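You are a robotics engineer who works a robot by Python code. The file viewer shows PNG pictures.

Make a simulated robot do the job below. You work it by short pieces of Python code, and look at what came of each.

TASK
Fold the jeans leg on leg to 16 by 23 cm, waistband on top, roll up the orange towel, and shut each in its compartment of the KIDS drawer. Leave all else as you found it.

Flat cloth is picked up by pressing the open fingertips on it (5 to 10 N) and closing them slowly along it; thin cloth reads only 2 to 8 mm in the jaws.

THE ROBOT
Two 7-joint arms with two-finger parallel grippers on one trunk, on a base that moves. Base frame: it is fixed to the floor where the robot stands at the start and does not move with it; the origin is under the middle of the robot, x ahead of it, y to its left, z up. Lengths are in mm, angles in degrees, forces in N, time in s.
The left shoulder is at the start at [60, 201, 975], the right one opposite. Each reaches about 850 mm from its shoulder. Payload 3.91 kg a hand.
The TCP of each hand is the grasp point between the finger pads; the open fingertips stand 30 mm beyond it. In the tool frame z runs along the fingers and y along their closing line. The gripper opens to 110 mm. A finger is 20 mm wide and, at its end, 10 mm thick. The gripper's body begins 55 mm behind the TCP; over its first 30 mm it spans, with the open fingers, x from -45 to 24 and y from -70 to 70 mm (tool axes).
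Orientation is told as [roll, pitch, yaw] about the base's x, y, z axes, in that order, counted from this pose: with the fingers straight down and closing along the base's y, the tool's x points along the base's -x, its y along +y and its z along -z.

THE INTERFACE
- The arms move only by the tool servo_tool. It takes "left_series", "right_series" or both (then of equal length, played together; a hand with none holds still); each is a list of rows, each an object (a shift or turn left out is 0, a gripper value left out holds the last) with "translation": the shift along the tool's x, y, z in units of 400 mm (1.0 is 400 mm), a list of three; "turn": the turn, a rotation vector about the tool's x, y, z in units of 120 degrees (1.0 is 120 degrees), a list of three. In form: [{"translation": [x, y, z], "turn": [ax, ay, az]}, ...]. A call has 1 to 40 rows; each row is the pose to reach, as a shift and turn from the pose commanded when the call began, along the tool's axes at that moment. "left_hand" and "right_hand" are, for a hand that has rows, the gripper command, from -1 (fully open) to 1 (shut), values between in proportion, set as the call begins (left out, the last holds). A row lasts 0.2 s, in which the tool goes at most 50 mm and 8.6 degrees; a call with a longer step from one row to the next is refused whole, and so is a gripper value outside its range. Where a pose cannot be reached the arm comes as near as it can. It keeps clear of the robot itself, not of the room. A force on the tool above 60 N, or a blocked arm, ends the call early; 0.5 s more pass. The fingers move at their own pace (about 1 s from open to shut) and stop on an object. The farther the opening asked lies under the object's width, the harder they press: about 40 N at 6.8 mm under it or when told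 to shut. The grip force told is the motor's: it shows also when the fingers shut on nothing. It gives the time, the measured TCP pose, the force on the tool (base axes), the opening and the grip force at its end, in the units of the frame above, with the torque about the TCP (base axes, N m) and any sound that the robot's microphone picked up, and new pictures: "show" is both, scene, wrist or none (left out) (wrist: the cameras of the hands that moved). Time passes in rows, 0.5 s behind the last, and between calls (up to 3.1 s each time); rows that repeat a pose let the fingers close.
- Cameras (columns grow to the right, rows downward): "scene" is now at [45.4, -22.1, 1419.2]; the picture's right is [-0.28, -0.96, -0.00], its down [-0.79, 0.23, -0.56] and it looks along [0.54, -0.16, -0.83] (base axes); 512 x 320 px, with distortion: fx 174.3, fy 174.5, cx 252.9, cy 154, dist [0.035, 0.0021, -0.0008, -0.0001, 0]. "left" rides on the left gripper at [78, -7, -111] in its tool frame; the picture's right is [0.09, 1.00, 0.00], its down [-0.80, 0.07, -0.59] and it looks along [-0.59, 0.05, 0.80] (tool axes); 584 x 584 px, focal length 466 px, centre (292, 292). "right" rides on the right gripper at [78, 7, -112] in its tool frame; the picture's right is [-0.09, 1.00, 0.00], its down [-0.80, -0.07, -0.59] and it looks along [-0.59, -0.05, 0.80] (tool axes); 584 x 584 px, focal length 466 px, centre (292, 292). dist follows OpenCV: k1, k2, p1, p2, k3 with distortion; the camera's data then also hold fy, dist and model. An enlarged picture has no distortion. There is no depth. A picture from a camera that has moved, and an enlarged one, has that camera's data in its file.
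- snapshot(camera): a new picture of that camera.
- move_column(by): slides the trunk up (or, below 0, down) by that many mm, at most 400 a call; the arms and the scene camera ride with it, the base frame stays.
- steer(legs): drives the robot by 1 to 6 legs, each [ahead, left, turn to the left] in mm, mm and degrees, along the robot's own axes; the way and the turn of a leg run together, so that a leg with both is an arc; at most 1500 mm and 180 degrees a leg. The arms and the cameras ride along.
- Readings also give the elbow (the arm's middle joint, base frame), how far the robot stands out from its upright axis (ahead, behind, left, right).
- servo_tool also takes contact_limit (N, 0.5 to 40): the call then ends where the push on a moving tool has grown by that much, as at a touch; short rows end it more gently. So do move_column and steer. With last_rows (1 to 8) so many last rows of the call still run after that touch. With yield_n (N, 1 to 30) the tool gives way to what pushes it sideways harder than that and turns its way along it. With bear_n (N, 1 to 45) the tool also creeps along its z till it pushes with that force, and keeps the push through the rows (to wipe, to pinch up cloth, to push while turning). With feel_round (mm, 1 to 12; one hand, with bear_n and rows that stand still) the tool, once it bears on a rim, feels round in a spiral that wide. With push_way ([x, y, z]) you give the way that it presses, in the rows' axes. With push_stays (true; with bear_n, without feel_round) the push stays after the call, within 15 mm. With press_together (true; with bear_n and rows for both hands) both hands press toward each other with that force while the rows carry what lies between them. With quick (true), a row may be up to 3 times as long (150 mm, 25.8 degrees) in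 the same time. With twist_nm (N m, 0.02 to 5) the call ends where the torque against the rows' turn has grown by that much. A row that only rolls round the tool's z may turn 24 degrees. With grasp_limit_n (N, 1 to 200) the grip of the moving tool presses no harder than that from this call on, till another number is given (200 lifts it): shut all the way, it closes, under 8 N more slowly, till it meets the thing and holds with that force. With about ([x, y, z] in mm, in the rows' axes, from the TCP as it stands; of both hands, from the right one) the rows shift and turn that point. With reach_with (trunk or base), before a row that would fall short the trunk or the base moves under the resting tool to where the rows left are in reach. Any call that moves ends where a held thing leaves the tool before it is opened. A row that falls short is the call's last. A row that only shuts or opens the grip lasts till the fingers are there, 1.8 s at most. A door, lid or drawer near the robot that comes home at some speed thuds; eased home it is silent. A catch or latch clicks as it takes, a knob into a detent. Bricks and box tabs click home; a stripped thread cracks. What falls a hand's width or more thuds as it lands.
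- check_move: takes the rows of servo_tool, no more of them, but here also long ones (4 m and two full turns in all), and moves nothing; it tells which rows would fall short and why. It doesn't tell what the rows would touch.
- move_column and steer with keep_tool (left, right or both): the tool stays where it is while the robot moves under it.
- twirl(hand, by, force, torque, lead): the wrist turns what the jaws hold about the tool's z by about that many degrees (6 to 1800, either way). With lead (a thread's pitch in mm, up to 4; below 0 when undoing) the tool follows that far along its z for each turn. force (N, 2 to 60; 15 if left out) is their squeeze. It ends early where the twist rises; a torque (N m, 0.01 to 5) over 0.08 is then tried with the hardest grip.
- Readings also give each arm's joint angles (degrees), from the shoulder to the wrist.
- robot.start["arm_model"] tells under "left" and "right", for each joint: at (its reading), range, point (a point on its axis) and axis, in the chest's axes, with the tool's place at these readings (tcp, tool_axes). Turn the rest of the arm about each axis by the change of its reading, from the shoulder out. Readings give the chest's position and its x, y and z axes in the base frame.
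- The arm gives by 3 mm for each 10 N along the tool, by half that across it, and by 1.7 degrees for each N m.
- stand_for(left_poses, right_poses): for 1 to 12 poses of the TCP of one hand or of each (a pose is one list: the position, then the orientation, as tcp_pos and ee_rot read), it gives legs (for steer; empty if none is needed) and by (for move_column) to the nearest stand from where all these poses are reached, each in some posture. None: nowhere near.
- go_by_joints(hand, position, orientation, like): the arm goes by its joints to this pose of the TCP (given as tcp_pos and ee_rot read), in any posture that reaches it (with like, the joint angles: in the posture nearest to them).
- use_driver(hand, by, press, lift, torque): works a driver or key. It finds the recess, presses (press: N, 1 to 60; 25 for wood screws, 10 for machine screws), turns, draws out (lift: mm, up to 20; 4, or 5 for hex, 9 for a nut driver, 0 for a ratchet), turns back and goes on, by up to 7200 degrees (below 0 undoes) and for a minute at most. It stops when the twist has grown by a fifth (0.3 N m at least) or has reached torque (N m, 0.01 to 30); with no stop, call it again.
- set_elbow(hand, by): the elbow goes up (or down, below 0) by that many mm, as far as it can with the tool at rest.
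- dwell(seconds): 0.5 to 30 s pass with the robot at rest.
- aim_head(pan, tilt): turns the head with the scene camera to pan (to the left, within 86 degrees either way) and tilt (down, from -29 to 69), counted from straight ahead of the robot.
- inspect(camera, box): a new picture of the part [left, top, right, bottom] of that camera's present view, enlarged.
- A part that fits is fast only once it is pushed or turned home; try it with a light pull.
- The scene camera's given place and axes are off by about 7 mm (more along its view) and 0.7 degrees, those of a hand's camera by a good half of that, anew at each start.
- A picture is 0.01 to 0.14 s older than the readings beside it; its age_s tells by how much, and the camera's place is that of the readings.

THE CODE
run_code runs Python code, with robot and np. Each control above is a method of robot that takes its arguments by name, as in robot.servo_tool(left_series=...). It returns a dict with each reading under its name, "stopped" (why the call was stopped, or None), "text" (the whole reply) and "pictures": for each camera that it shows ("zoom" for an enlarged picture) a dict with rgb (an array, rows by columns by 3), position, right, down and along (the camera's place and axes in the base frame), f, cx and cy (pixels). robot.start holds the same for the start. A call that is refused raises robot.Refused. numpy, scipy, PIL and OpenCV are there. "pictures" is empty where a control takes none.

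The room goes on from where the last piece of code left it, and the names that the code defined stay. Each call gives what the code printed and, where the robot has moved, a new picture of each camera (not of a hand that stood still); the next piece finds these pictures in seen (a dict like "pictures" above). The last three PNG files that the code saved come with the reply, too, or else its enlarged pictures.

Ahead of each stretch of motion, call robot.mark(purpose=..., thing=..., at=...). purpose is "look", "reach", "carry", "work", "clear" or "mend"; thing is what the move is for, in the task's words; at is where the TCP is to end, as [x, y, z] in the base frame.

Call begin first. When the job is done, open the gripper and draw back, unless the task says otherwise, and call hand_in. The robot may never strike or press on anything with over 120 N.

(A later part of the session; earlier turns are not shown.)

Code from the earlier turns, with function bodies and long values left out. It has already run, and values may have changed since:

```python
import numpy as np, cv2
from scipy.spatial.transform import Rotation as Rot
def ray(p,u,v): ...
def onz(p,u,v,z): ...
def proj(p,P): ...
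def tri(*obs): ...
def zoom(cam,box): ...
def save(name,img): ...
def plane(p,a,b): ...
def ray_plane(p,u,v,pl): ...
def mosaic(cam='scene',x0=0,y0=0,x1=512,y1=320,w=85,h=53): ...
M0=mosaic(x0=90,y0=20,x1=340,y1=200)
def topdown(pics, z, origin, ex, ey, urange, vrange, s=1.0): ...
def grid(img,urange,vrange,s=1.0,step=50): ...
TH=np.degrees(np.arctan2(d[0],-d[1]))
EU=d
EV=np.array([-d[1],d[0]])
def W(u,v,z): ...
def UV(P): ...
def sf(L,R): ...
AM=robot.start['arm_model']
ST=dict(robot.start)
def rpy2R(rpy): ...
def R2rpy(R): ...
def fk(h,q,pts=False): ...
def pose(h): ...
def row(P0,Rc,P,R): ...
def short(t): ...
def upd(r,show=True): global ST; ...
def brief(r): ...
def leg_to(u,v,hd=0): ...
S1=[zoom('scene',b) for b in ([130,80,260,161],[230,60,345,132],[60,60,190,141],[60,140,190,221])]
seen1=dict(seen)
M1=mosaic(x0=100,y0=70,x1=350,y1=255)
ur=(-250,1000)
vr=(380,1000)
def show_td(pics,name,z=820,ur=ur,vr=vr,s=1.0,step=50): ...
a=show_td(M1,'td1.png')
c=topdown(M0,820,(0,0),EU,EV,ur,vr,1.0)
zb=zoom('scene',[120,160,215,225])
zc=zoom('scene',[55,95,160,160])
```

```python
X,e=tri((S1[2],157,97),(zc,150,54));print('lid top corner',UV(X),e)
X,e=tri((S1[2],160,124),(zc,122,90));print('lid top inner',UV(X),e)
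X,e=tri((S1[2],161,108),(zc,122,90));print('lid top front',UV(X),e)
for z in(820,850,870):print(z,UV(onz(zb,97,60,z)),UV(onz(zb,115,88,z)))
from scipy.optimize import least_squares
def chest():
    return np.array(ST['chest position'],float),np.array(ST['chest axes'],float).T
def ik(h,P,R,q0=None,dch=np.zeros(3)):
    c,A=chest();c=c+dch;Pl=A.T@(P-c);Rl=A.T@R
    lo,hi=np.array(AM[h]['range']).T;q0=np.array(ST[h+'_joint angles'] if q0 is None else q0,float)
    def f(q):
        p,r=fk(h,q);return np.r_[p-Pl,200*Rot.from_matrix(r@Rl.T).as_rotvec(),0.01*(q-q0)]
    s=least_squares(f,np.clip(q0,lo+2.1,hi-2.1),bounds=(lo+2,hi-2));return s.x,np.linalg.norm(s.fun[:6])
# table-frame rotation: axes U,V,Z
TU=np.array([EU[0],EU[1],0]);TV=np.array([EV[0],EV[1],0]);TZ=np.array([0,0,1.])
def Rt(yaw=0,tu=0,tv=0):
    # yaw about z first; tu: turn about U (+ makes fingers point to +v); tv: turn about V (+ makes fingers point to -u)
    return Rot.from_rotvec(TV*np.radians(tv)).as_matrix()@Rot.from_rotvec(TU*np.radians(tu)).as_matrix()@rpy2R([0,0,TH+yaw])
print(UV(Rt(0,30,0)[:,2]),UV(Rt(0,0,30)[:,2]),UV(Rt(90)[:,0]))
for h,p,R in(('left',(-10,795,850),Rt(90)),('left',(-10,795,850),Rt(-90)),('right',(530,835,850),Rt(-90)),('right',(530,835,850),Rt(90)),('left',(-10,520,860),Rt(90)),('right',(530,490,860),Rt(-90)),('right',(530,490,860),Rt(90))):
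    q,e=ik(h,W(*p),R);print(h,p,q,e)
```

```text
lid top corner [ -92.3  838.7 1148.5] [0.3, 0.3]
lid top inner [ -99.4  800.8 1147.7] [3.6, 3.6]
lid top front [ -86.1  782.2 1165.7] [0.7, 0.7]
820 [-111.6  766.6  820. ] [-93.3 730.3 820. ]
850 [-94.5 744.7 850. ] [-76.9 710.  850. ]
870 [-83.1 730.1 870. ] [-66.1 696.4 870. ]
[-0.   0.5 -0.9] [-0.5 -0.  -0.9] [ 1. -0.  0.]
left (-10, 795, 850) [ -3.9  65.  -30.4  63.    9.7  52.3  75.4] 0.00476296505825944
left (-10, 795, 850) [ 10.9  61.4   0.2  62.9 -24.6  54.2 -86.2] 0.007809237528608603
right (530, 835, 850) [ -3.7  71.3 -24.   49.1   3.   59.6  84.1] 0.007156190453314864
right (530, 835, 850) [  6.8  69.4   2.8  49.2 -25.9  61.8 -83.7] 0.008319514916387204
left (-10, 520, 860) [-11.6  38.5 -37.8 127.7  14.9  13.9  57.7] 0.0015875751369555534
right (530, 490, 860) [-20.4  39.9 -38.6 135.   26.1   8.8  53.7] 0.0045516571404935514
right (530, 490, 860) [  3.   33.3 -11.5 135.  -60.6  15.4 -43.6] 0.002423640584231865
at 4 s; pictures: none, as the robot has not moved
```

```python
from scipy.interpolate import PchipInterpolator, CubicSpline
from scipy.spatial.transform import Slerp
def gv(o): return float(np.clip(1-2*o/110,-1,1))
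def rows_from(h,poses):
    P0,Rc=pose(h); return [row(P0,Rc,P,R) for P,R in poses]
def plan(ways,speed=40,dang=7.5,n=None,ease=True,hold=0):
    # ways: {hand:[(u,v,z,R),...]} equal length; smooth path from the present pose
    K={}
    for h,w in ways.items():
        P0,Rc=pose(h);Ps=[P0]+[W(*x[:3]) for x in w];Rs=[Rc]
        for x in w: Rs.append(x[3] if len(x)>3 and x[3] is not None else Rs[-1])
        K[h]=(np.array(Ps),Rot.from_matrix(np.array(Rs)))
    m=len(next(iter(ways.values())))
    seg=np.zeros(m)
    for Ps,Rs in K.values():
        seg=np.maximum(seg,np.maximum(np.linalg.norm(np.diff(Ps,axis=0),axis=1)/speed,np.degrees((Rs[:-1].inv()*Rs[1:]).magnitude())/dang))
    t=np.r_[0,np.cumsum(np.maximum(seg,1e-3))];N=n or int(np.ceil(t[-1]))+(1 if ease else 0)
    while True:
        w=np.ones(N)
        if ease and N>=3: w[0]=w[-1]=0.5
        ts=np.cumsum(w)/w.sum()*t[-1];ts[-1]=t[-1]
        out={};ok=True
        for h,(Ps,Rs) in K.items():
            if m>1:
                uv=np.array([UV(p) for p in Ps]);P=np.array([W(*x) for x in PchipInterpolator(t,uv)(ts)])
            else: P=Ps[0]+np.outer(ts/t[-1],Ps[1]-Ps[0])
            R=Slerp(t,Rs)(ts)
            allP=np.vstack([Ps[0],P]);allR=Rot.concatenate([Rs[0],R])
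            if np.linalg.norm(np.diff(allP,axis=0),axis=1).max()>49 or np.degrees((allR[:-1].inv()*allR[1:]).magnitude()).max()>8.45: ok=False
            ps=list(zip(P,R.as_matrix()));ps+= [ps[-1]]*hold
            out[h+'_series']=rows_from(h,ps)
        if ok: return out
        N+=1
def chk(pl):
    r=robot.check_move(**pl);print('rows',len(next(iter(pl.values()))),r['text']);return 'every row is in reach' in r['text']
def go(ways,speed=40,dang=7.5,ease=True,hold=0,check=True,n=None,quiet=False,**kw):
    pl=plan(ways,speed,dang,n=n,ease=ease,hold=hold)
    if check and not chk(pl): raise RuntimeError('not in reach')
    return upd(robot.servo_tool(**pl,**kw),show=not quiet)
def mark(purpose,thing,p): robot.mark(purpose=purpose,thing=thing,at=[float(x) for x in W(*p[:3])])
mark('reach','jeans',(0,785,905))
r=go({'left':[(0,785,905,Rt(90))],'right':[(520,828,905,Rt(-90))]},left_hand=gv(52),right_hand=gv(52))
```

```text
rows 14 every row is in reach
t=8.1 stopped=None
 L uvz=[ -0.6 783.8 906.3] rpy=[-0.2  0.2 89.6] F=[ 0.2  0.2 -0.3] M=[0.01, 0.04, 0.01] open=52.2 grip=0.0 q=[-11  59 -37  68  14  56  73]
 R uvz=[518.8 826.6 905.5] rpy=[  0.2  -0.1 -90. ] F=[ 0.2  0.  -0.2] M=[0.02, 0.02, 0.0] open=52.5 grip=0.1 q=[-10  65 -30  54   8  62  82]
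 base uv=[279.8 186.1] hd=-0.1 chest z=1105
at 8 s; pictures: scene, right, left
```

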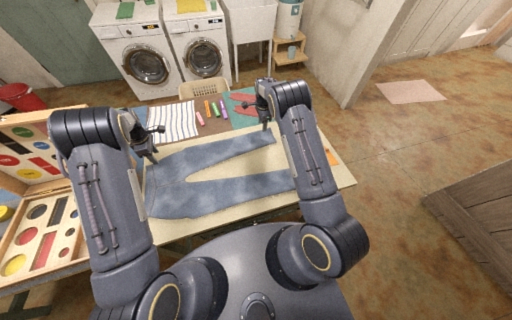

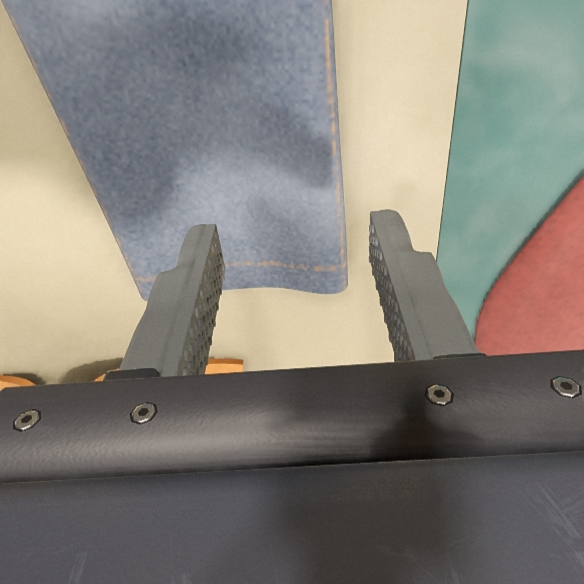

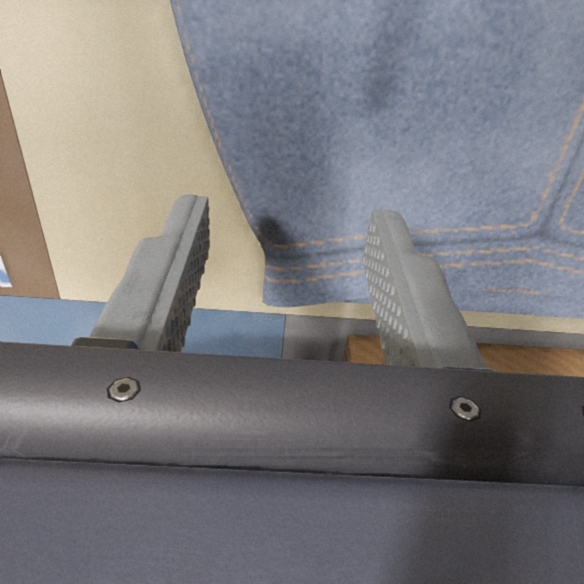

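```python
seen2=dict(seen)
def mos(u0,u1,v0,v1,z=820):
    p=robot.snapshot(camera='scene')['pictures']['scene']
    q=proj(p,np.array([W(u,v,z) for u in np.linspace(u0,u1,5) for v in np.linspace(v0,v1,5)]))
    x0,y0=np.maximum(q.min(0)-4,0);x1,y1=np.minimum(q.max(0)+4,[512,320])
    return mosaic(x0=x0,y0=y0,x1=x1,y1=y1)
M2=mos(-100,650,420,900)
show_td(M2,'td1.png',z=828,ur=(-130,650),vr=(400,920),s=1.5)
show_td([seen2['left']],'td2.png',z=828,ur=(-130,130),vr=(650,920),s=2.5,step=20)
show_td([seen2['right']],'td3.png',z=828,ur=(400,660),vr=(680,950),s=2.5,step=20);
```

```text
at 8 s; pictures: td1.png, td2.png, td3.png
```

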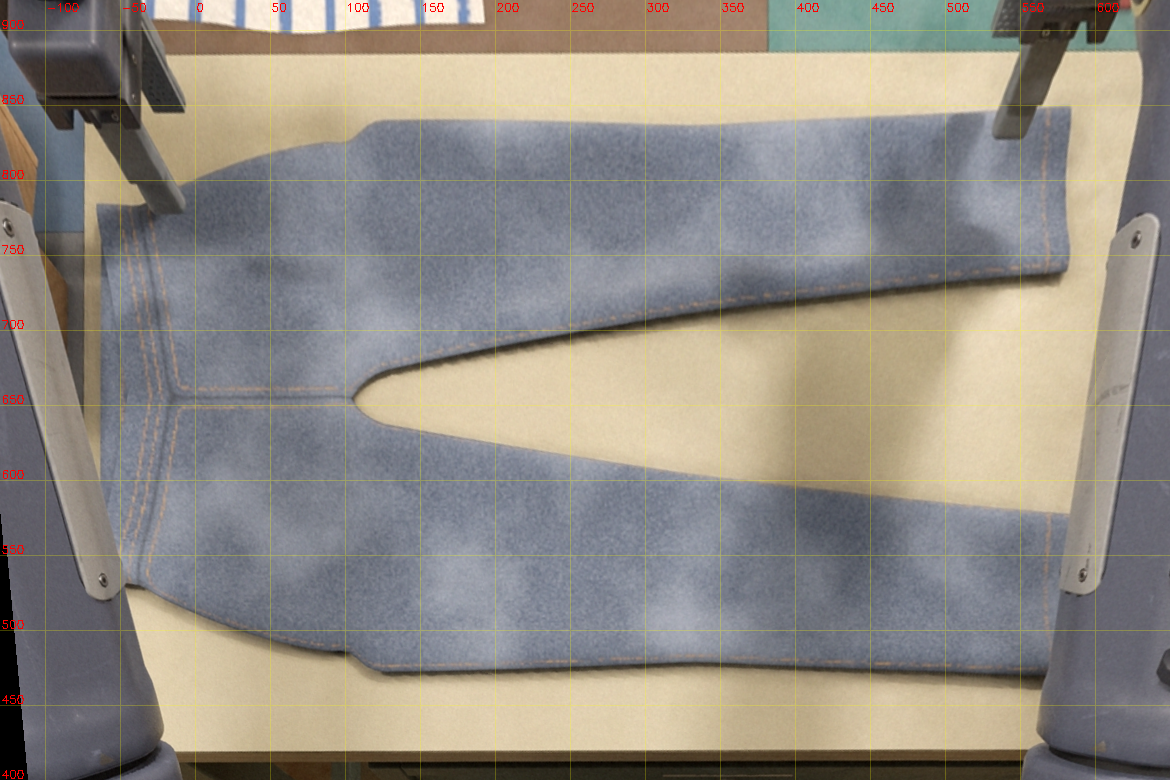

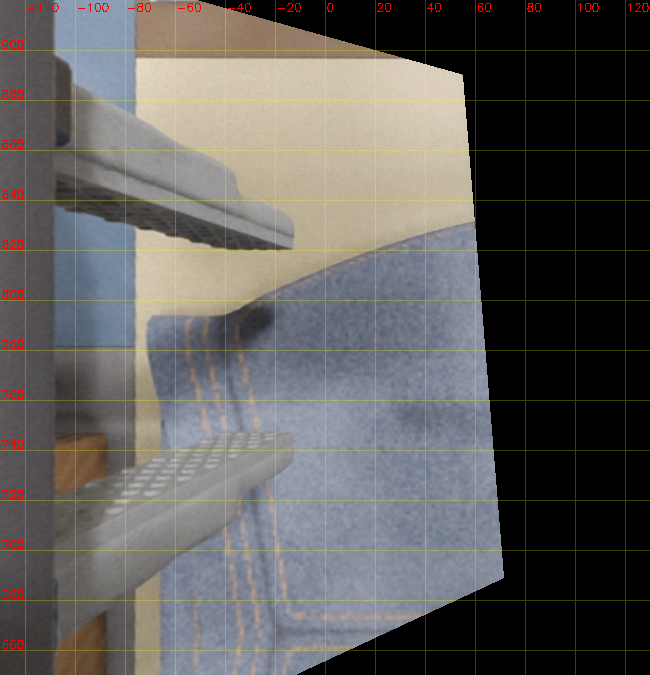

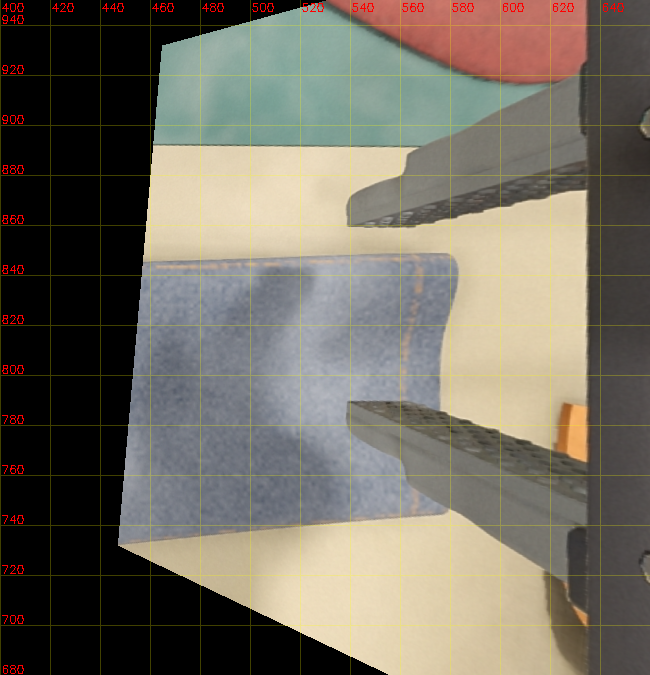

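```python
r=go({'left':[(0,793,862,Rt(90))],'right':[(520,825,862,Rt(-90))]},speed=25)
still=lambda n:[{'translation':[0,0,0]}]*n
r=upd(robot.servo_tool(left_series=still(5),right_series=still(5),bear_n=7))
print(r['text'])
```

```text
rows 3 every row is in reach
t=9.7 stopped=None
 L uvz=[ -0.4 792.7 861.3] rpy=[ 0.1 -0.2 90.1] F=[-0.   0.2  0.2] M=[0.0, 0.04, 0.01] open=52.2 grip=0.1 q=[ -8  65 -36  65  15  53  74]
 R uvz=[520.  824.7 863.1] rpy=[ -0.3   0.  -90. ] F=[-0.  -0.1  0.2] M=[0.0, -0.01, -0.01] open=52.5 grip=0.1 q=[ -8  69 -30  54   9  59  82]
 base uv=[279.8 186.1] hd=-0.1 chest z=1105
t=11.9 stopped=None
 L uvz=[ -0.5 793.3 852.3] rpy=[ 0.4 -0.2 90.1] F=[ 0.7 -0.7  8.1] M=[-0.1, 0.32, 0.03] open=52.2 grip=0.7 q=[ -8  66 -36  64  15  53  74]
 R uvz=[520.  824.4 852.1] rpy=[ -0.3   0.  -90. ] F=[-1.3 -0.7  6.5] M=[-0.03, 0.16, -0.02] open=42.6 grip=0.0 q=[ -7  71 -30  53   9  58  82]
 base uv=[279.7 186. ] hd=-0.1 chest z=1105
clock: 11.9
left_tcp_pos: [751.7, 253.5, 852.3]
left_ee_rot: [0.4, -0.2, 108.7]
left_wrist_force: [-0.4, -0.9, 8.1]
left_mean force: [-0.08, -0.23, 4.64]
left_moment: [-0.1, 0.32, 0.03]
left_opening: 52.2
left_gripper_force: 0.7
left_joint angles: [-7.6, 66.3, -35.7, 63.6, 15.3, 53.1, 73.8]
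left_elbow: [548.0, 109.0, 1247.0]
right_tcp_pos: [947.2, -229.9, 852.1]
right_ee_rot: [-0.3, 0.0, -71.4]
right_wrist_force: [-1.1, 1.0, 6.5]
right_mean force: [-0.58, 0.02, 3.2]
right_moment: [-0.03, 0.16, -0.02]
right_opening: 42.6
right_gripper_force: 0.0
right_joint angles: [-7.2, 70.7, -29.5, 53.0, 9.0, 58.2, 81.9]
right_elbow: [686.0, -278.0, 1223.0]
left joints allow a turn about the tool's z of: [280.0, -110.0]
right joints allow a turn about the tool's z of: [100.0, -280.0]
trunk travel left (down, up): [-549.0, 41.0]
robot x, y, heading: [265.5, -205.8, 18.5]
stands out: [700.0, 290.0, 330.0, 290.0]
chest position: [266.9, -203.5, 1104.8]
chest axes: [[0.9498, 0.3128, -0.002], [-0.3128, 0.9498, 0.0], [0.0019, 0.0006, 1.0]]
head pan, tilt: [-16.2, 55.6]
at 12 s; pictures: scene, right, left
```

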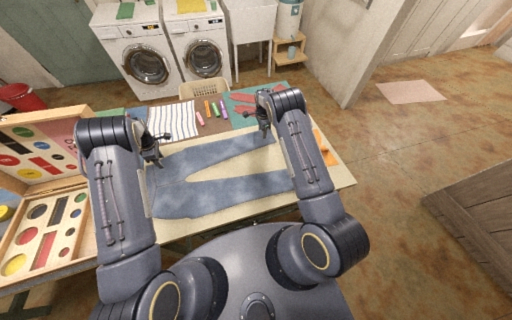

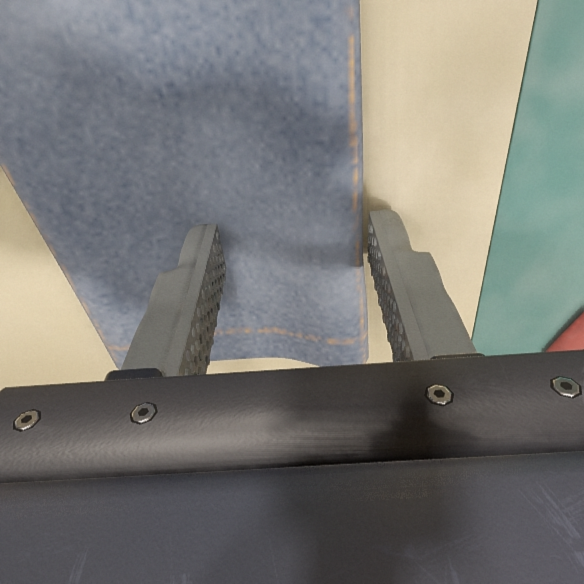

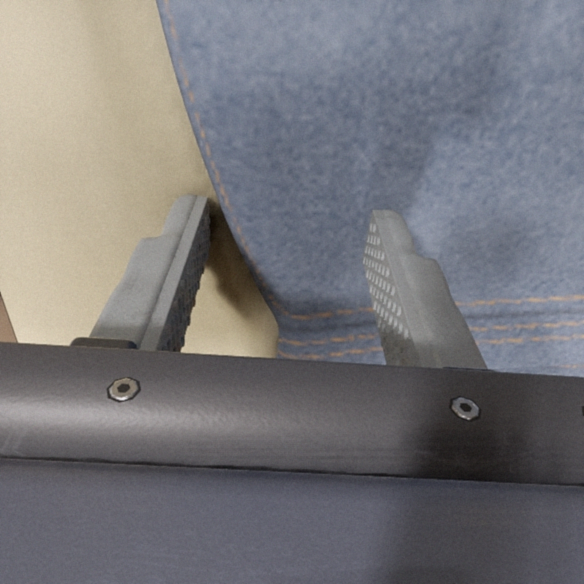

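```python
def rel(h,ds):
    P0,Rc=pose(h); return [row(P0,Rc,P0+W(*d),Rc) for d in ds]
mark('work','jeans',(0,777,852))
ds=[(0,-16*min(1,(i+1)/7),0) for i in range(10)]
r=upd(robot.servo_tool(left_series=rel('left',ds),right_series=rel('right',ds),bear_n=7,left_hand=1,right_hand=1,grasp_limit_n=7))
```

```text
t=14.6 stopped=None
 L uvz=[ -0.3 776.8 852.6] rpy=[ 0.3 -0.1 90.3] F=[ 0.9 -1.2  6.4] M=[-0.07, 0.18, 0.03] open=16.5 grip=2.5 q=[ -9  64 -36  69  15  50  73]
 R uvz=[520.1 808.5 852.2] rpy=[ -0.4   0.2 -90.2] F=[-0.7 -1.5  6.3] M=[-0.03, 0.14, -0.01] open=16.2 grip=1.2 q=[ -8  68 -30  59   9  55  81]
 base uv=[279.7 186. ] hd=-0.1 chest z=1105
at 15 s; pictures: scene, right, left
```

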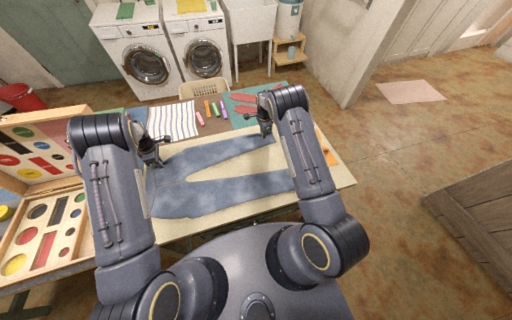

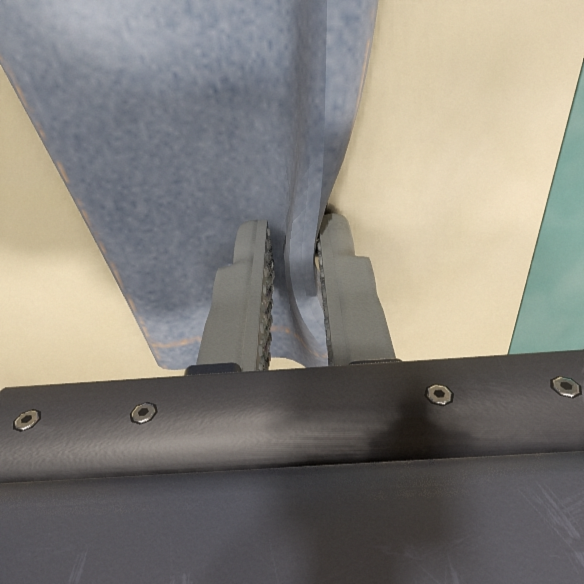

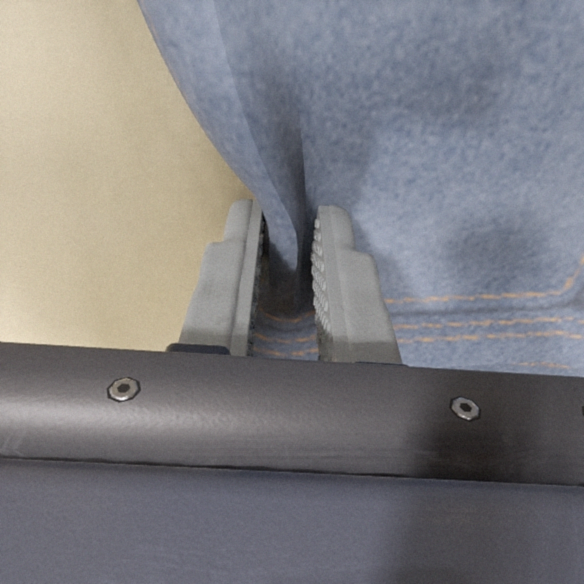

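```python
r=upd(robot.servo_tool(left_series=still(3),right_series=still(3),bear_n=6,left_hand=1,right_hand=1,grasp_limit_n=200))
```

```text
t=15.4 stopped=None
 L uvz=[ -0.1 777.1 852.8] rpy=[ 0.  -0.2 90.5] F=[ 1.  -1.   6.6] M=[-0.08, 0.11, 0.03] open=7.8 grip=36.3 q=[ -9  64 -36  69  15  50  73]
 R uvz=[519.9 809.1 852.5] rpy=[ -0.3   0.3 -90.2] F=[-1.  -1.2  6.5] M=[-0.02, 0.09, -0.01] open=7.2 grip=17.2 q=[ -8  68 -30  59   9  55  81]
 base uv=[279.8 186.1] hd=-0.1 chest z=1105
at 15 s; pictures: scene, right, left
```

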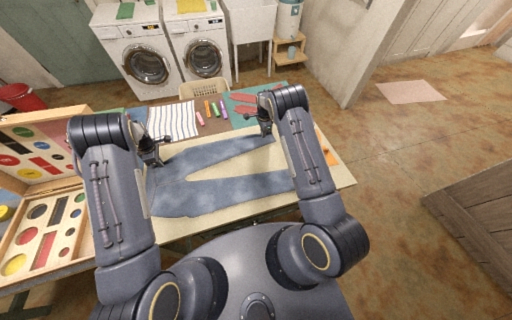

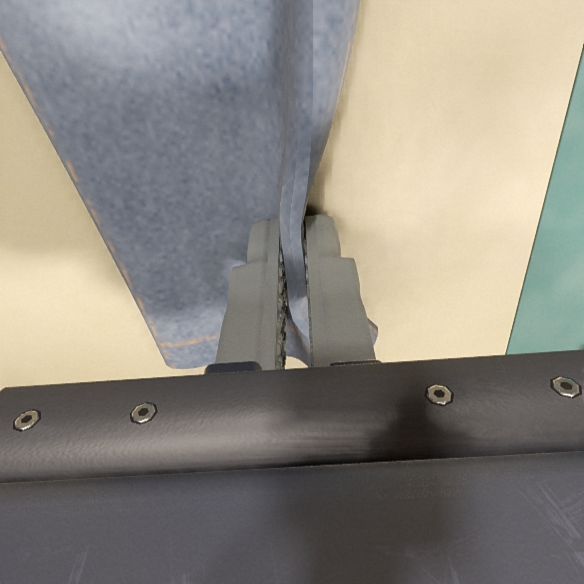

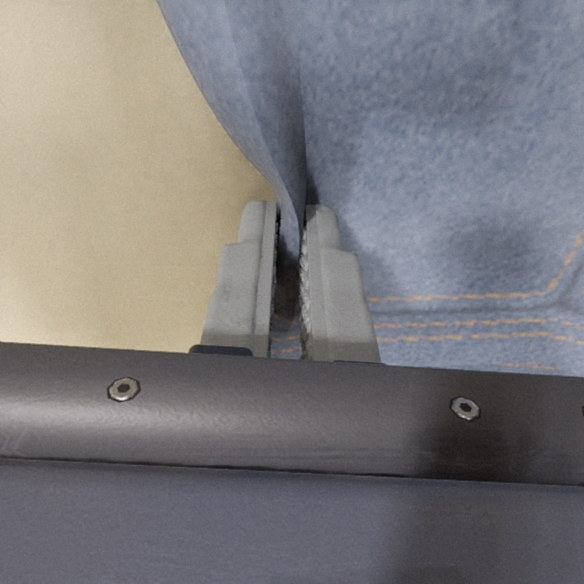

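```python
ZT=820
def tip(u,v,h,R):
    z=UV(R[:,2]); return (u-30*z[0],v-30*z[1],ZT+h-30*z[2],R)
Lp=[(768,35,0),(740,70,0),(700,90,0),(668,95,3),(630,88,10),(598,66,18),(578,40,24),(570,24,25)]
Rp=[(797,42,0),(762,90,0),(712,122,0),(662,132,3),(612,115,10),(570,82,18),(540,48,24),(526,26,25)]
wl=[tip(0,v,h,Rt(90,t)) for v,h,t in Lp];wr=[tip(520,v,h,Rt(-90,t)) for v,h,t in Rp]
chk(plan({'left':wl,'right':wr},speed=25))
mark('work','jeans',wl[3])
r=go({'left':wl[:4],'right':wr[:4]},speed=25)
M=mos(-100,650,420,900);show_td(M,'td1.png',z=828,ur=(-130,650),vr=(400,920),s=1.5);
```

```text
rows 18 every row is in reach
rows 10 every row is in reach
t=17.9 stopped=None
 L uvz=[ -0.3 665.7 942.1] rpy=[-2.8  0.  89.9] F=[ 1.3  0.6 -0.7] M=[-0.09, 0.08, 0.0] open=4.1 grip=40.1 q=[-22  40 -42 101  10  40  71]
 R uvz=[520.  658.8 978.7] rpy=[  3.3  -0.2 -89.9] F=[-1.3 -0.2 -0.3] M=[0.06, 0.01, 0.0] open=7.0 grip=16.7 q=[-27  35 -38 102   1  44  83]
 base uv=[279.8 186.1] hd=-0.1 chest z=1105
at 18 s; pictures: scene, right, left, td1.png
```

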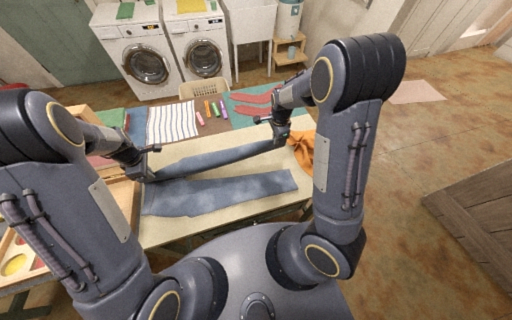

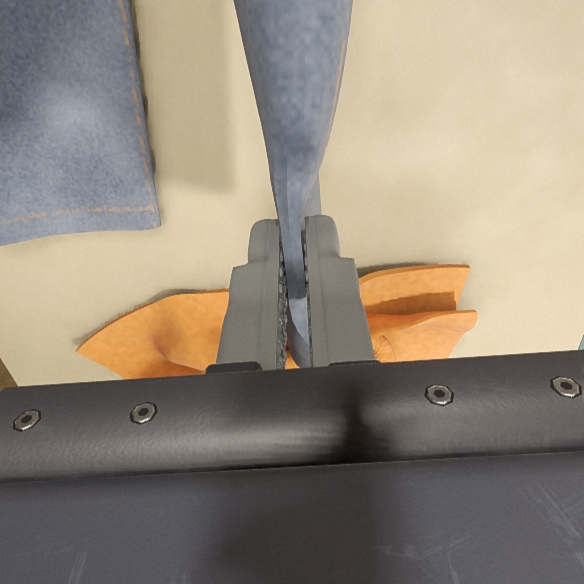

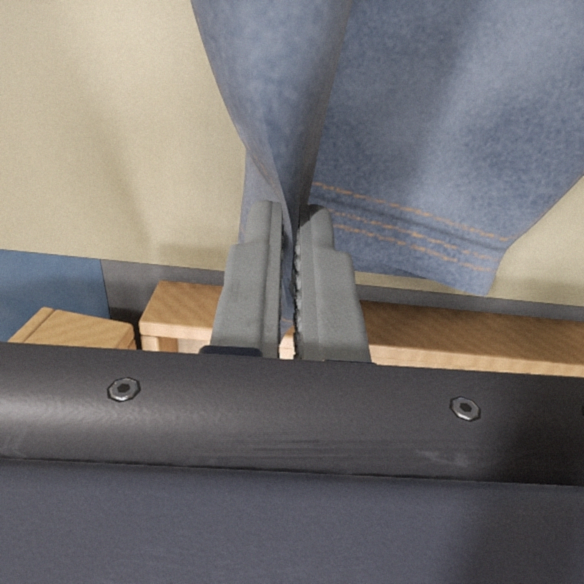

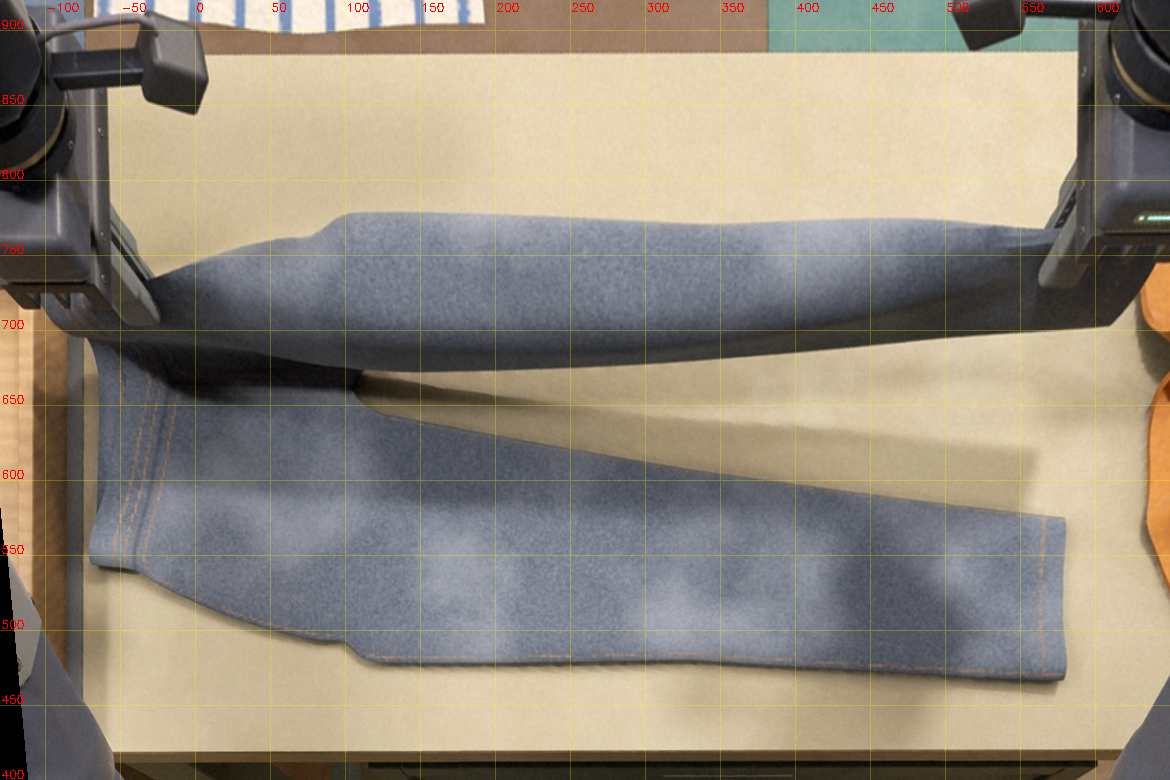

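```python
Lp=[(634,88,10),(603,68,18),(584,43,24),(576,25,25)]
Rp=[(614,118,10),(570,84,18),(539,50,24),(523,27,25)]
wl=[tip(-2,v,h,Rt(90,t)) for v,h,t in Lp];wr=[tip(519,v,h,Rt(-90,t)) for v,h,t in Rp]
mark('work','jeans',wl[-1])
r=go({'left':wl,'right':wr},speed=22)
M=mos(-100,650,420,900);show_td(M,'td1.png',z=835,ur=(-130,650),vr=(400,820),s=1.5);
```

```text
rows 10 every row is in reach
t=21.2 stopped=None
 L uvz=[ -2.  563.6 872.6] rpy=[-25.   0.  90.] F=[ 0.6  0.2 -0.1] M=[-0.09, 0.09, -0.03] open=4.1 grip=40.5 q=[ 10  32 -14 136   6 -18  60]
 R uvz=[519.2 510.9 874.6] rpy=[ 24.7  -0.1 -90. ] F=[-1.4 -0.1 -0.9] M=[0.03, -0.07, 0.0] open=6.7 grip=15.5 q=[-11  37 -30 147  -7 -29  83]
 base uv=[279.7 186. ] hd=-0.1 chest z=1105
at 21 s; pictures: scene, right, left, td1.png
```

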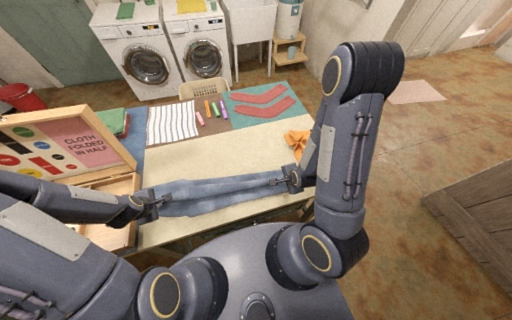

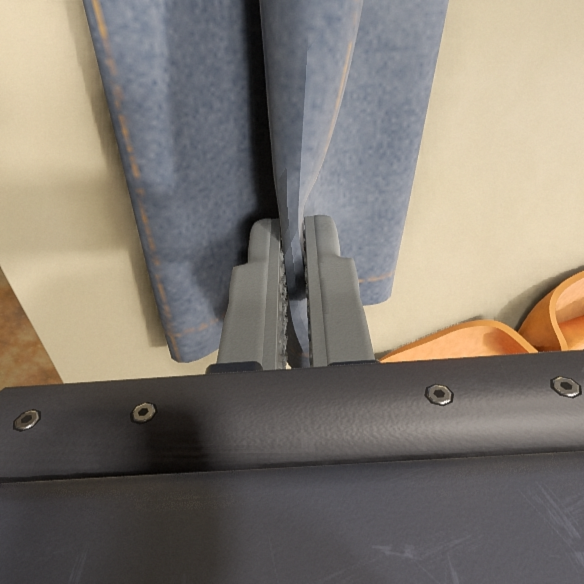

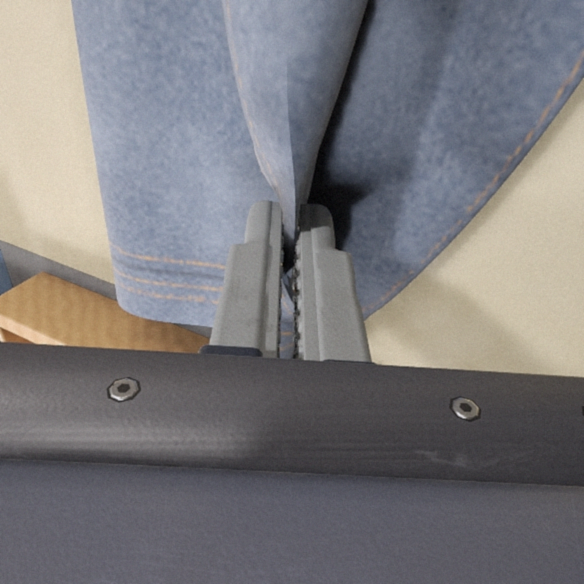

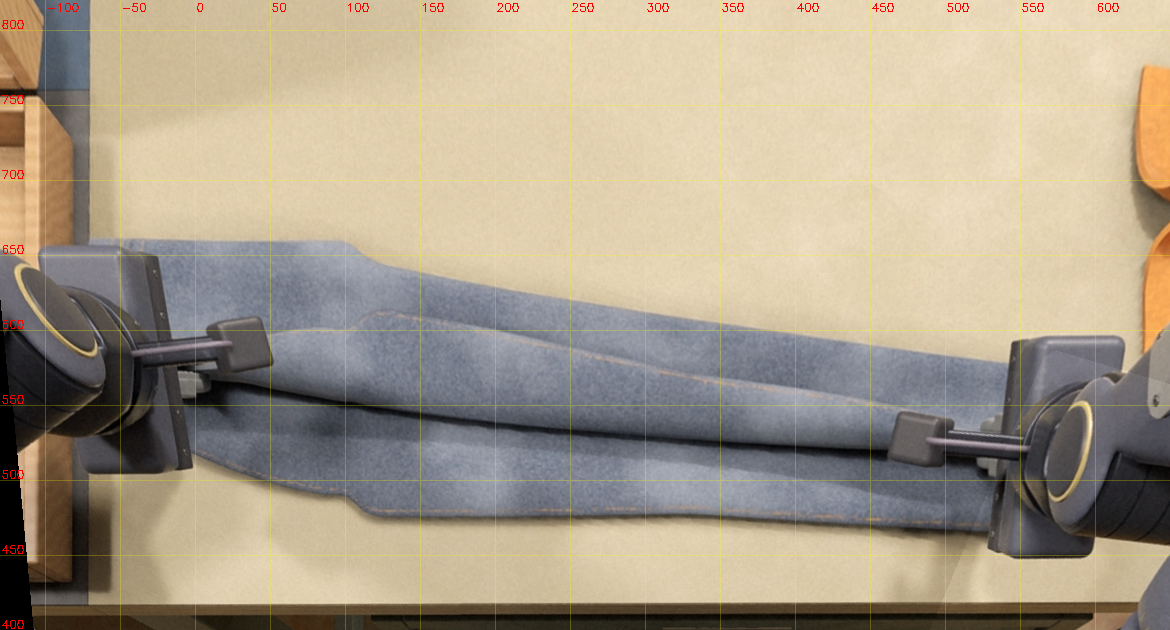

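```python
def go2(ways,pre=0,speed=40,dang=7.5,hold=0,check=True,quiet=False,**kw):
    pl=plan(ways,speed,dang,hold=hold)
    for k in pl: pl[k]=still(pre)+pl[k]
    if check and not chk(pl): raise RuntimeError('not in reach')
    return upd(robot.servo_tool(**pl,**kw),show=not quiet)
wl=[tip(-2,560,27,Rt(90,16)),tip(-2,520,27,Rt(90,2)),tip(0,500,55,Rt(90,0))]
wr=[tip(519,507,28,Rt(-90,16)),tip(519,470,27,Rt(-90,2)),tip(519,455,55,Rt(-90,0))]
mark('clear','jeans',wl[-1])
r=go2({'left':wl,'right':wr},pre=2,speed=16,dang=5,left_hand=gv(28),right_hand=gv(28))
M=mos(-100,650,420,800);show_td(M,'td1.png',z=835,ur=(-130,650),vr=(400,820),s=1.5);
```

```text
rows 10 every row is in reach
t=24.3 stopped=None
 L uvz=[ -0.1 500.5 904.7] rpy=[-0.1 -0.1 90. ] F=[ 0.1  0.3 -0.2] M=[0.0, 0.04, 0.01] open=28.1 grip=0.0 q=[-26  31 -49 132  10  20  63]
 R uvz=[519.7 454.9 904.2] rpy=[  0.2   0.2 -90. ] F=[-0.4 -0.2 -0.1] M=[-0.05, -0.05, -0.02] open=27.8 grip=0.0 q=[-29  27 -44 142  -4  13  83]
 base uv=[279.8 186.1] hd=-0.1 chest z=1105
at 24 s; pictures: scene, right, left, td1.png
```

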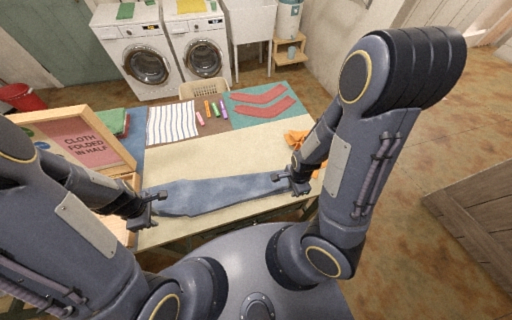

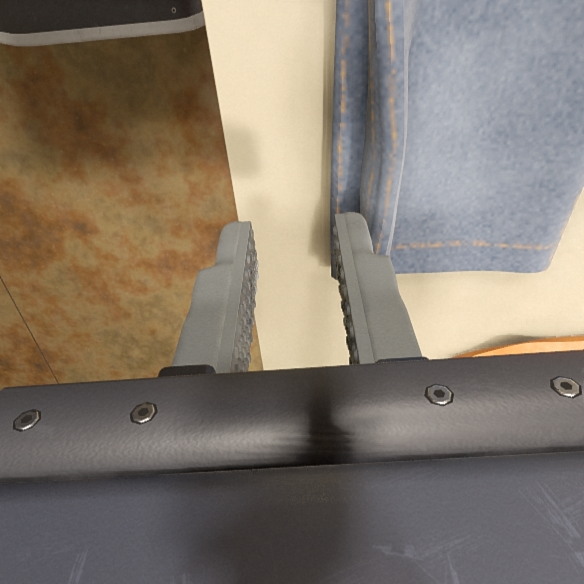

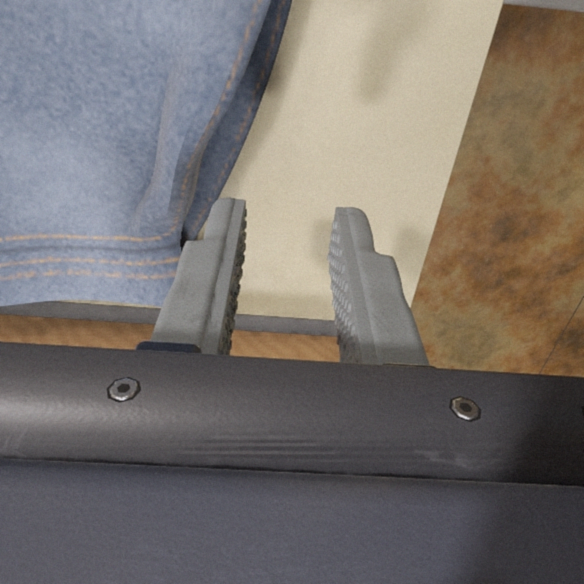

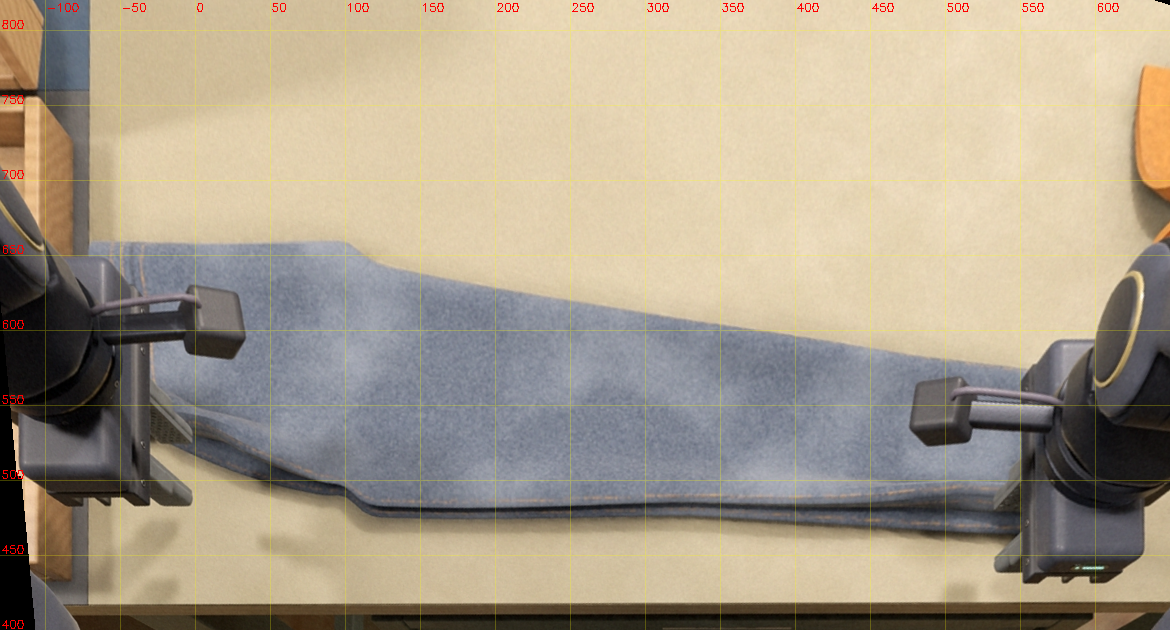

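```python
mark('reach','jeans',(556,528,905))
r=go({'left':[(-15,600,925,Rt(0))],'right':[(556,528,905,Rt(0))]},left_hand=gv(62),right_hand=gv(58))
sr=robot.snapshot(camera='right')['pictures']['right'];sl=robot.snapshot(camera='left')['pictures']['left']
show_td([sl],'td2.png',z=835,ur=(-130,130),vr=(480,740),s=2.5,step=20)
show_td([sr],'td3.png',z=830,ur=(420,680),vr=(420,680),s=2.5,step=20);
```

```text
rows 14 every row is in reach
t=27.5 stopped=None
 L uvz=[-15.4 600.3 925.3] rpy=[-0.2  0.3 -0.1] F=[ 0.1  0.3 -0.1] M=[0.0, 0.03, 0.0] open=62.1 grip=0.0 q=[ -5  30 -22 112 -14  36  -3]
 R uvz=[556.1 527.6 905.2] rpy=[-0.3 -0.1  0.1] F=[-0.  -0.1 -0.1] M=[-0.01, -0.01, -0.01] open=57.7 grip=0.2 q=[  0  26 -15 127 -31  26  14]
 base uv=[279.8 186.1] hd=-0.1 chest z=1104
at 28 s; pictures: scene, right, left, td2.png, td3.png
```

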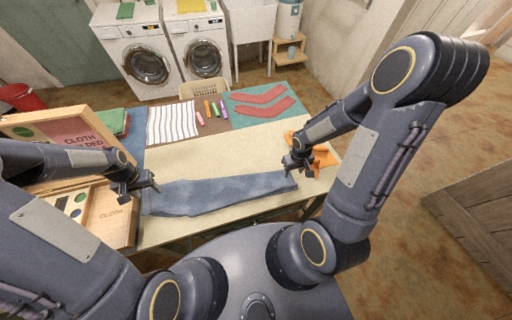

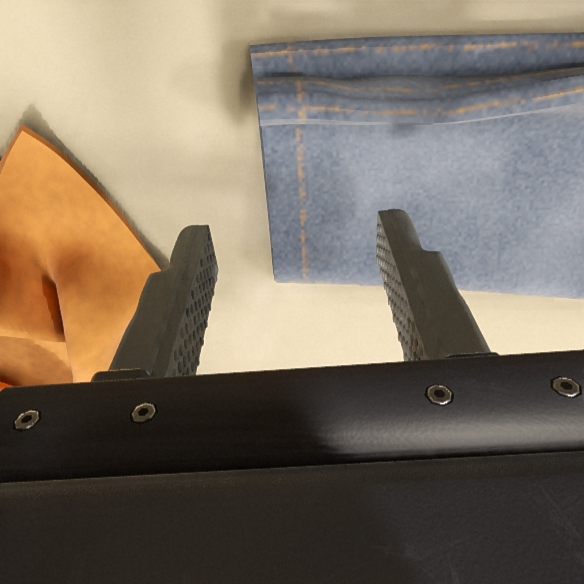

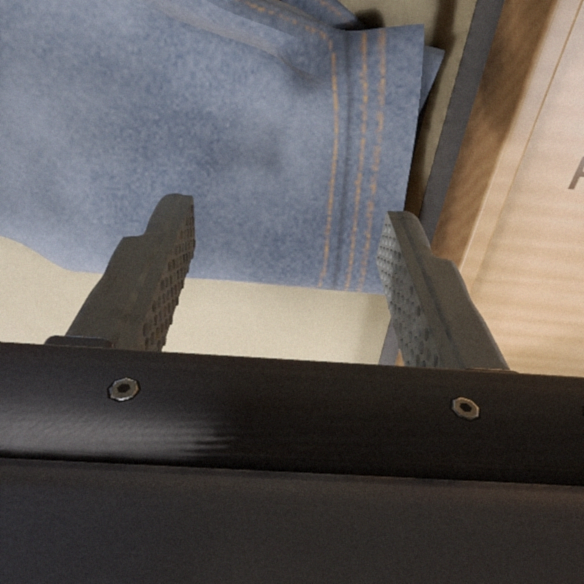

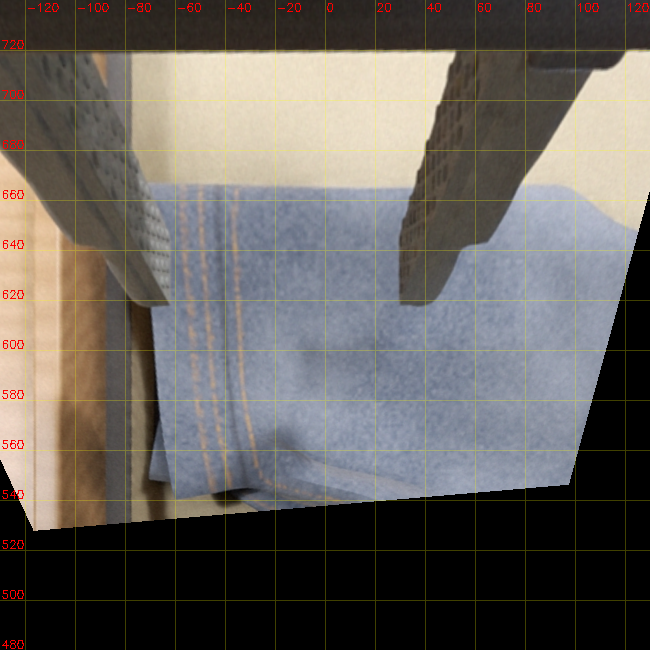

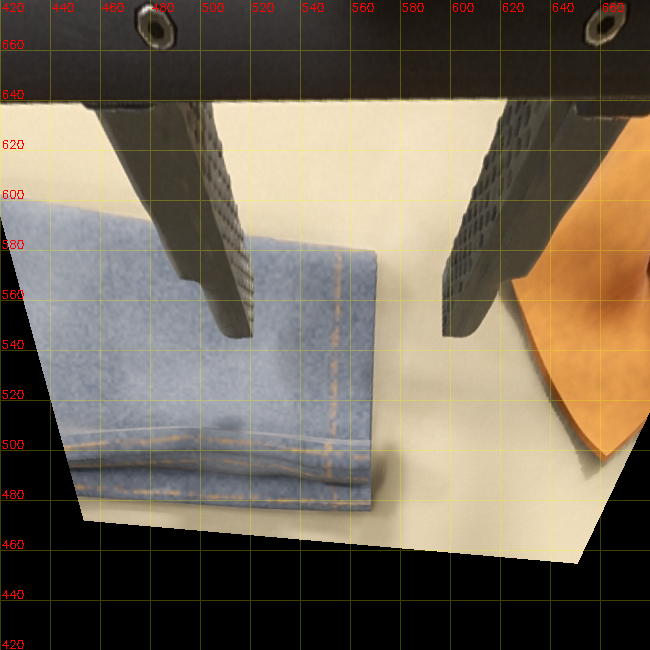

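```python
def pinch(h,shift,n=10,nshift=7,force=7,final=True):
    s=h+'_series'
    r=upd(robot.servo_tool(**{s:still(4)},bear_n=force))
    ds=[tuple(np.array(shift)*min(1,(i+1)/nshift)) for i in range(n)]
    r=upd(robot.servo_tool(**{s:rel(h,ds),h+'_hand':1},bear_n=force,grasp_limit_n=7))
    if final: r=upd(robot.servo_tool(**{s:still(3),h+'_hand':1},bear_n=force-1,grasp_limit_n=200))
    return r
mark('reach','jeans',(545,535,854))
r=go({'right':[(545,535,862,Rt(0,0,3))]},speed=25)
mark('work','jeans',(531,535,854))
r=pinch('right',(-14,0,0),n=12,nshift=10)
```

```text
rows 3 every row is in reach
t=28.6 stopped=None
 L uvz=[-15.6 600.3 925.3] rpy=[-0.2  0.3  0.1] F=[0.  0.3 0.1] M=[-0.01, 0.04, 0.0] open=62.1 grip=0.0 q=[ -5  30 -22 112 -14  36  -3]
 R uvz=[544.5 535.5 861.6] rpy=[2.9 0.2 0.1] F=[-0.2  0.2  0.2] M=[-0.03, 0.03, 0.01] open=57.7 grip=0.0 q=[  5  35 -13 125 -29  19  12]
 base uv=[279.8 186.1] hd=-0.1 chest z=1104
t=29.8 stopped=None
 L uvz=[-15.6 600.3 925.2] rpy=[-0.2  0.3  0.1] F=[0.2 0.5 0. ] M=[0.01, 0.08, 0.01] open=62.1 grip=0.1 q=[ -5  30 -22 112 -14  36  -3]
 R uvz=[544.1 535.3 853.9] rpy=[ 3.   0.1 -0. ] F=[0.6 0.2 2.4] M=[0.06, -0.01, -0.01] open=57.7 grip=0.2 q=[  5  36 -14 125 -29  18  12]
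 base uv=[279.8 186.1] hd=-0.1 chest z=1104
t=33.5 stopped=None
 L uvz=[-15.9 600.2 925.2] rpy=[-0.2  0.3  0.1] F=[-0.1  0.1 -0.1] M=[-0.01, 0.02, 0.0] open=62.1 grip=0.0 q=[ -5  30 -22 112 -14  36  -3]
 R uvz=[529.2 535.5 853.9] rpy=[3.7 0.2 0.1] F=[-1.8 -1.   7.5] M=[0.16, 0.05, 0.01] open=14.2 grip=4.8 q=[  3  37 -13 125 -29  17  14]
 base uv=[279.8 186.1] hd=-0.1 chest z=1104
t=34.8 stopped=None
 L uvz=[-15.6 600.3 925.2] rpy=[-0.2  0.3  0.1] F=[0.1 0.2 0. ] M=[0.0, 0.03, 0.0] open=62.1 grip=0.1 q=[ -5  30 -22 112 -14  36  -3]
 R uvz=[529.9 535.1 854.4] rpy=[3.  0.2 0.1] F=[1.  0.4 5.4] M=[0.06, 0.03, -0.01] open=9.0 grip=36.6 q=[  2  37 -14 125 -29  17  14]
 base uv=[279.8 186.1] hd=-0.1 chest z=1104
at 35 s; pictures: scene, right
```

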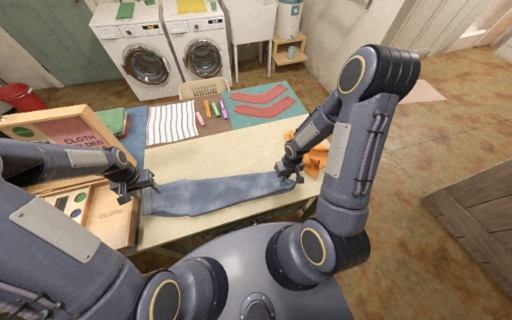

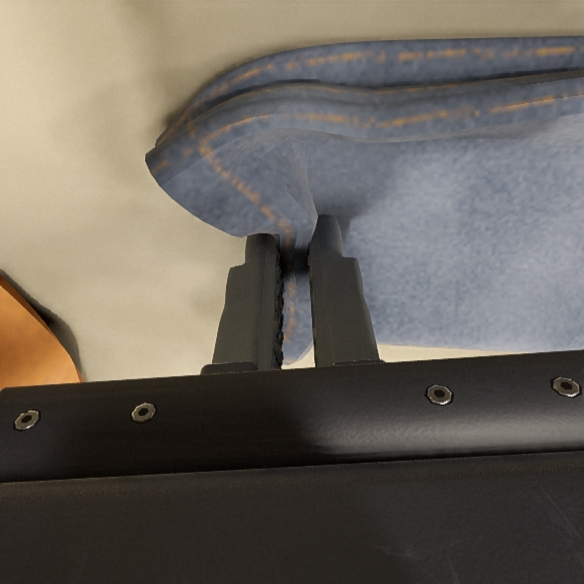

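```python
P=[(549,535,18,0),(537,536,55,0),(497,538,100,0),(447,541,125,0)]
wr=[tip(u,v,h,Rt(0,0,t)) for u,v,h,t in P]
mark('work','jeans',wr[-1])
r=go({'right':wr},speed=24)
M=mos(-100,650,420,750);show_td(M,'td1.png',z=835,ur=(-130,650),vr=(400,820),s=1.5);
```

```text
rows 9 every row is in reach
t=37.0 stopped=None
 L uvz=[-15.8 600.4 925.2] rpy=[-0.2  0.3  0.1] F=[-0.   0.5 -0.1] M=[-0.03, 0.07, 0.01] open=62.1 grip=0.1 q=[ -5  30 -22 112 -14  36  -3]
 R uvz=[446.7 540.8 973.5] rpy=[ 0.1  0.  -0.2] F=[ 0.3 -0.3 -0.7] M=[0.07, 0.0, 0.0] open=8.7 grip=36.1 q=[-20  22 -11 124 -24  41  30]
 base uv=[279.8 186.1] hd=-0.1 chest z=1104
at 37 s; pictures: scene, right, td1.png
```

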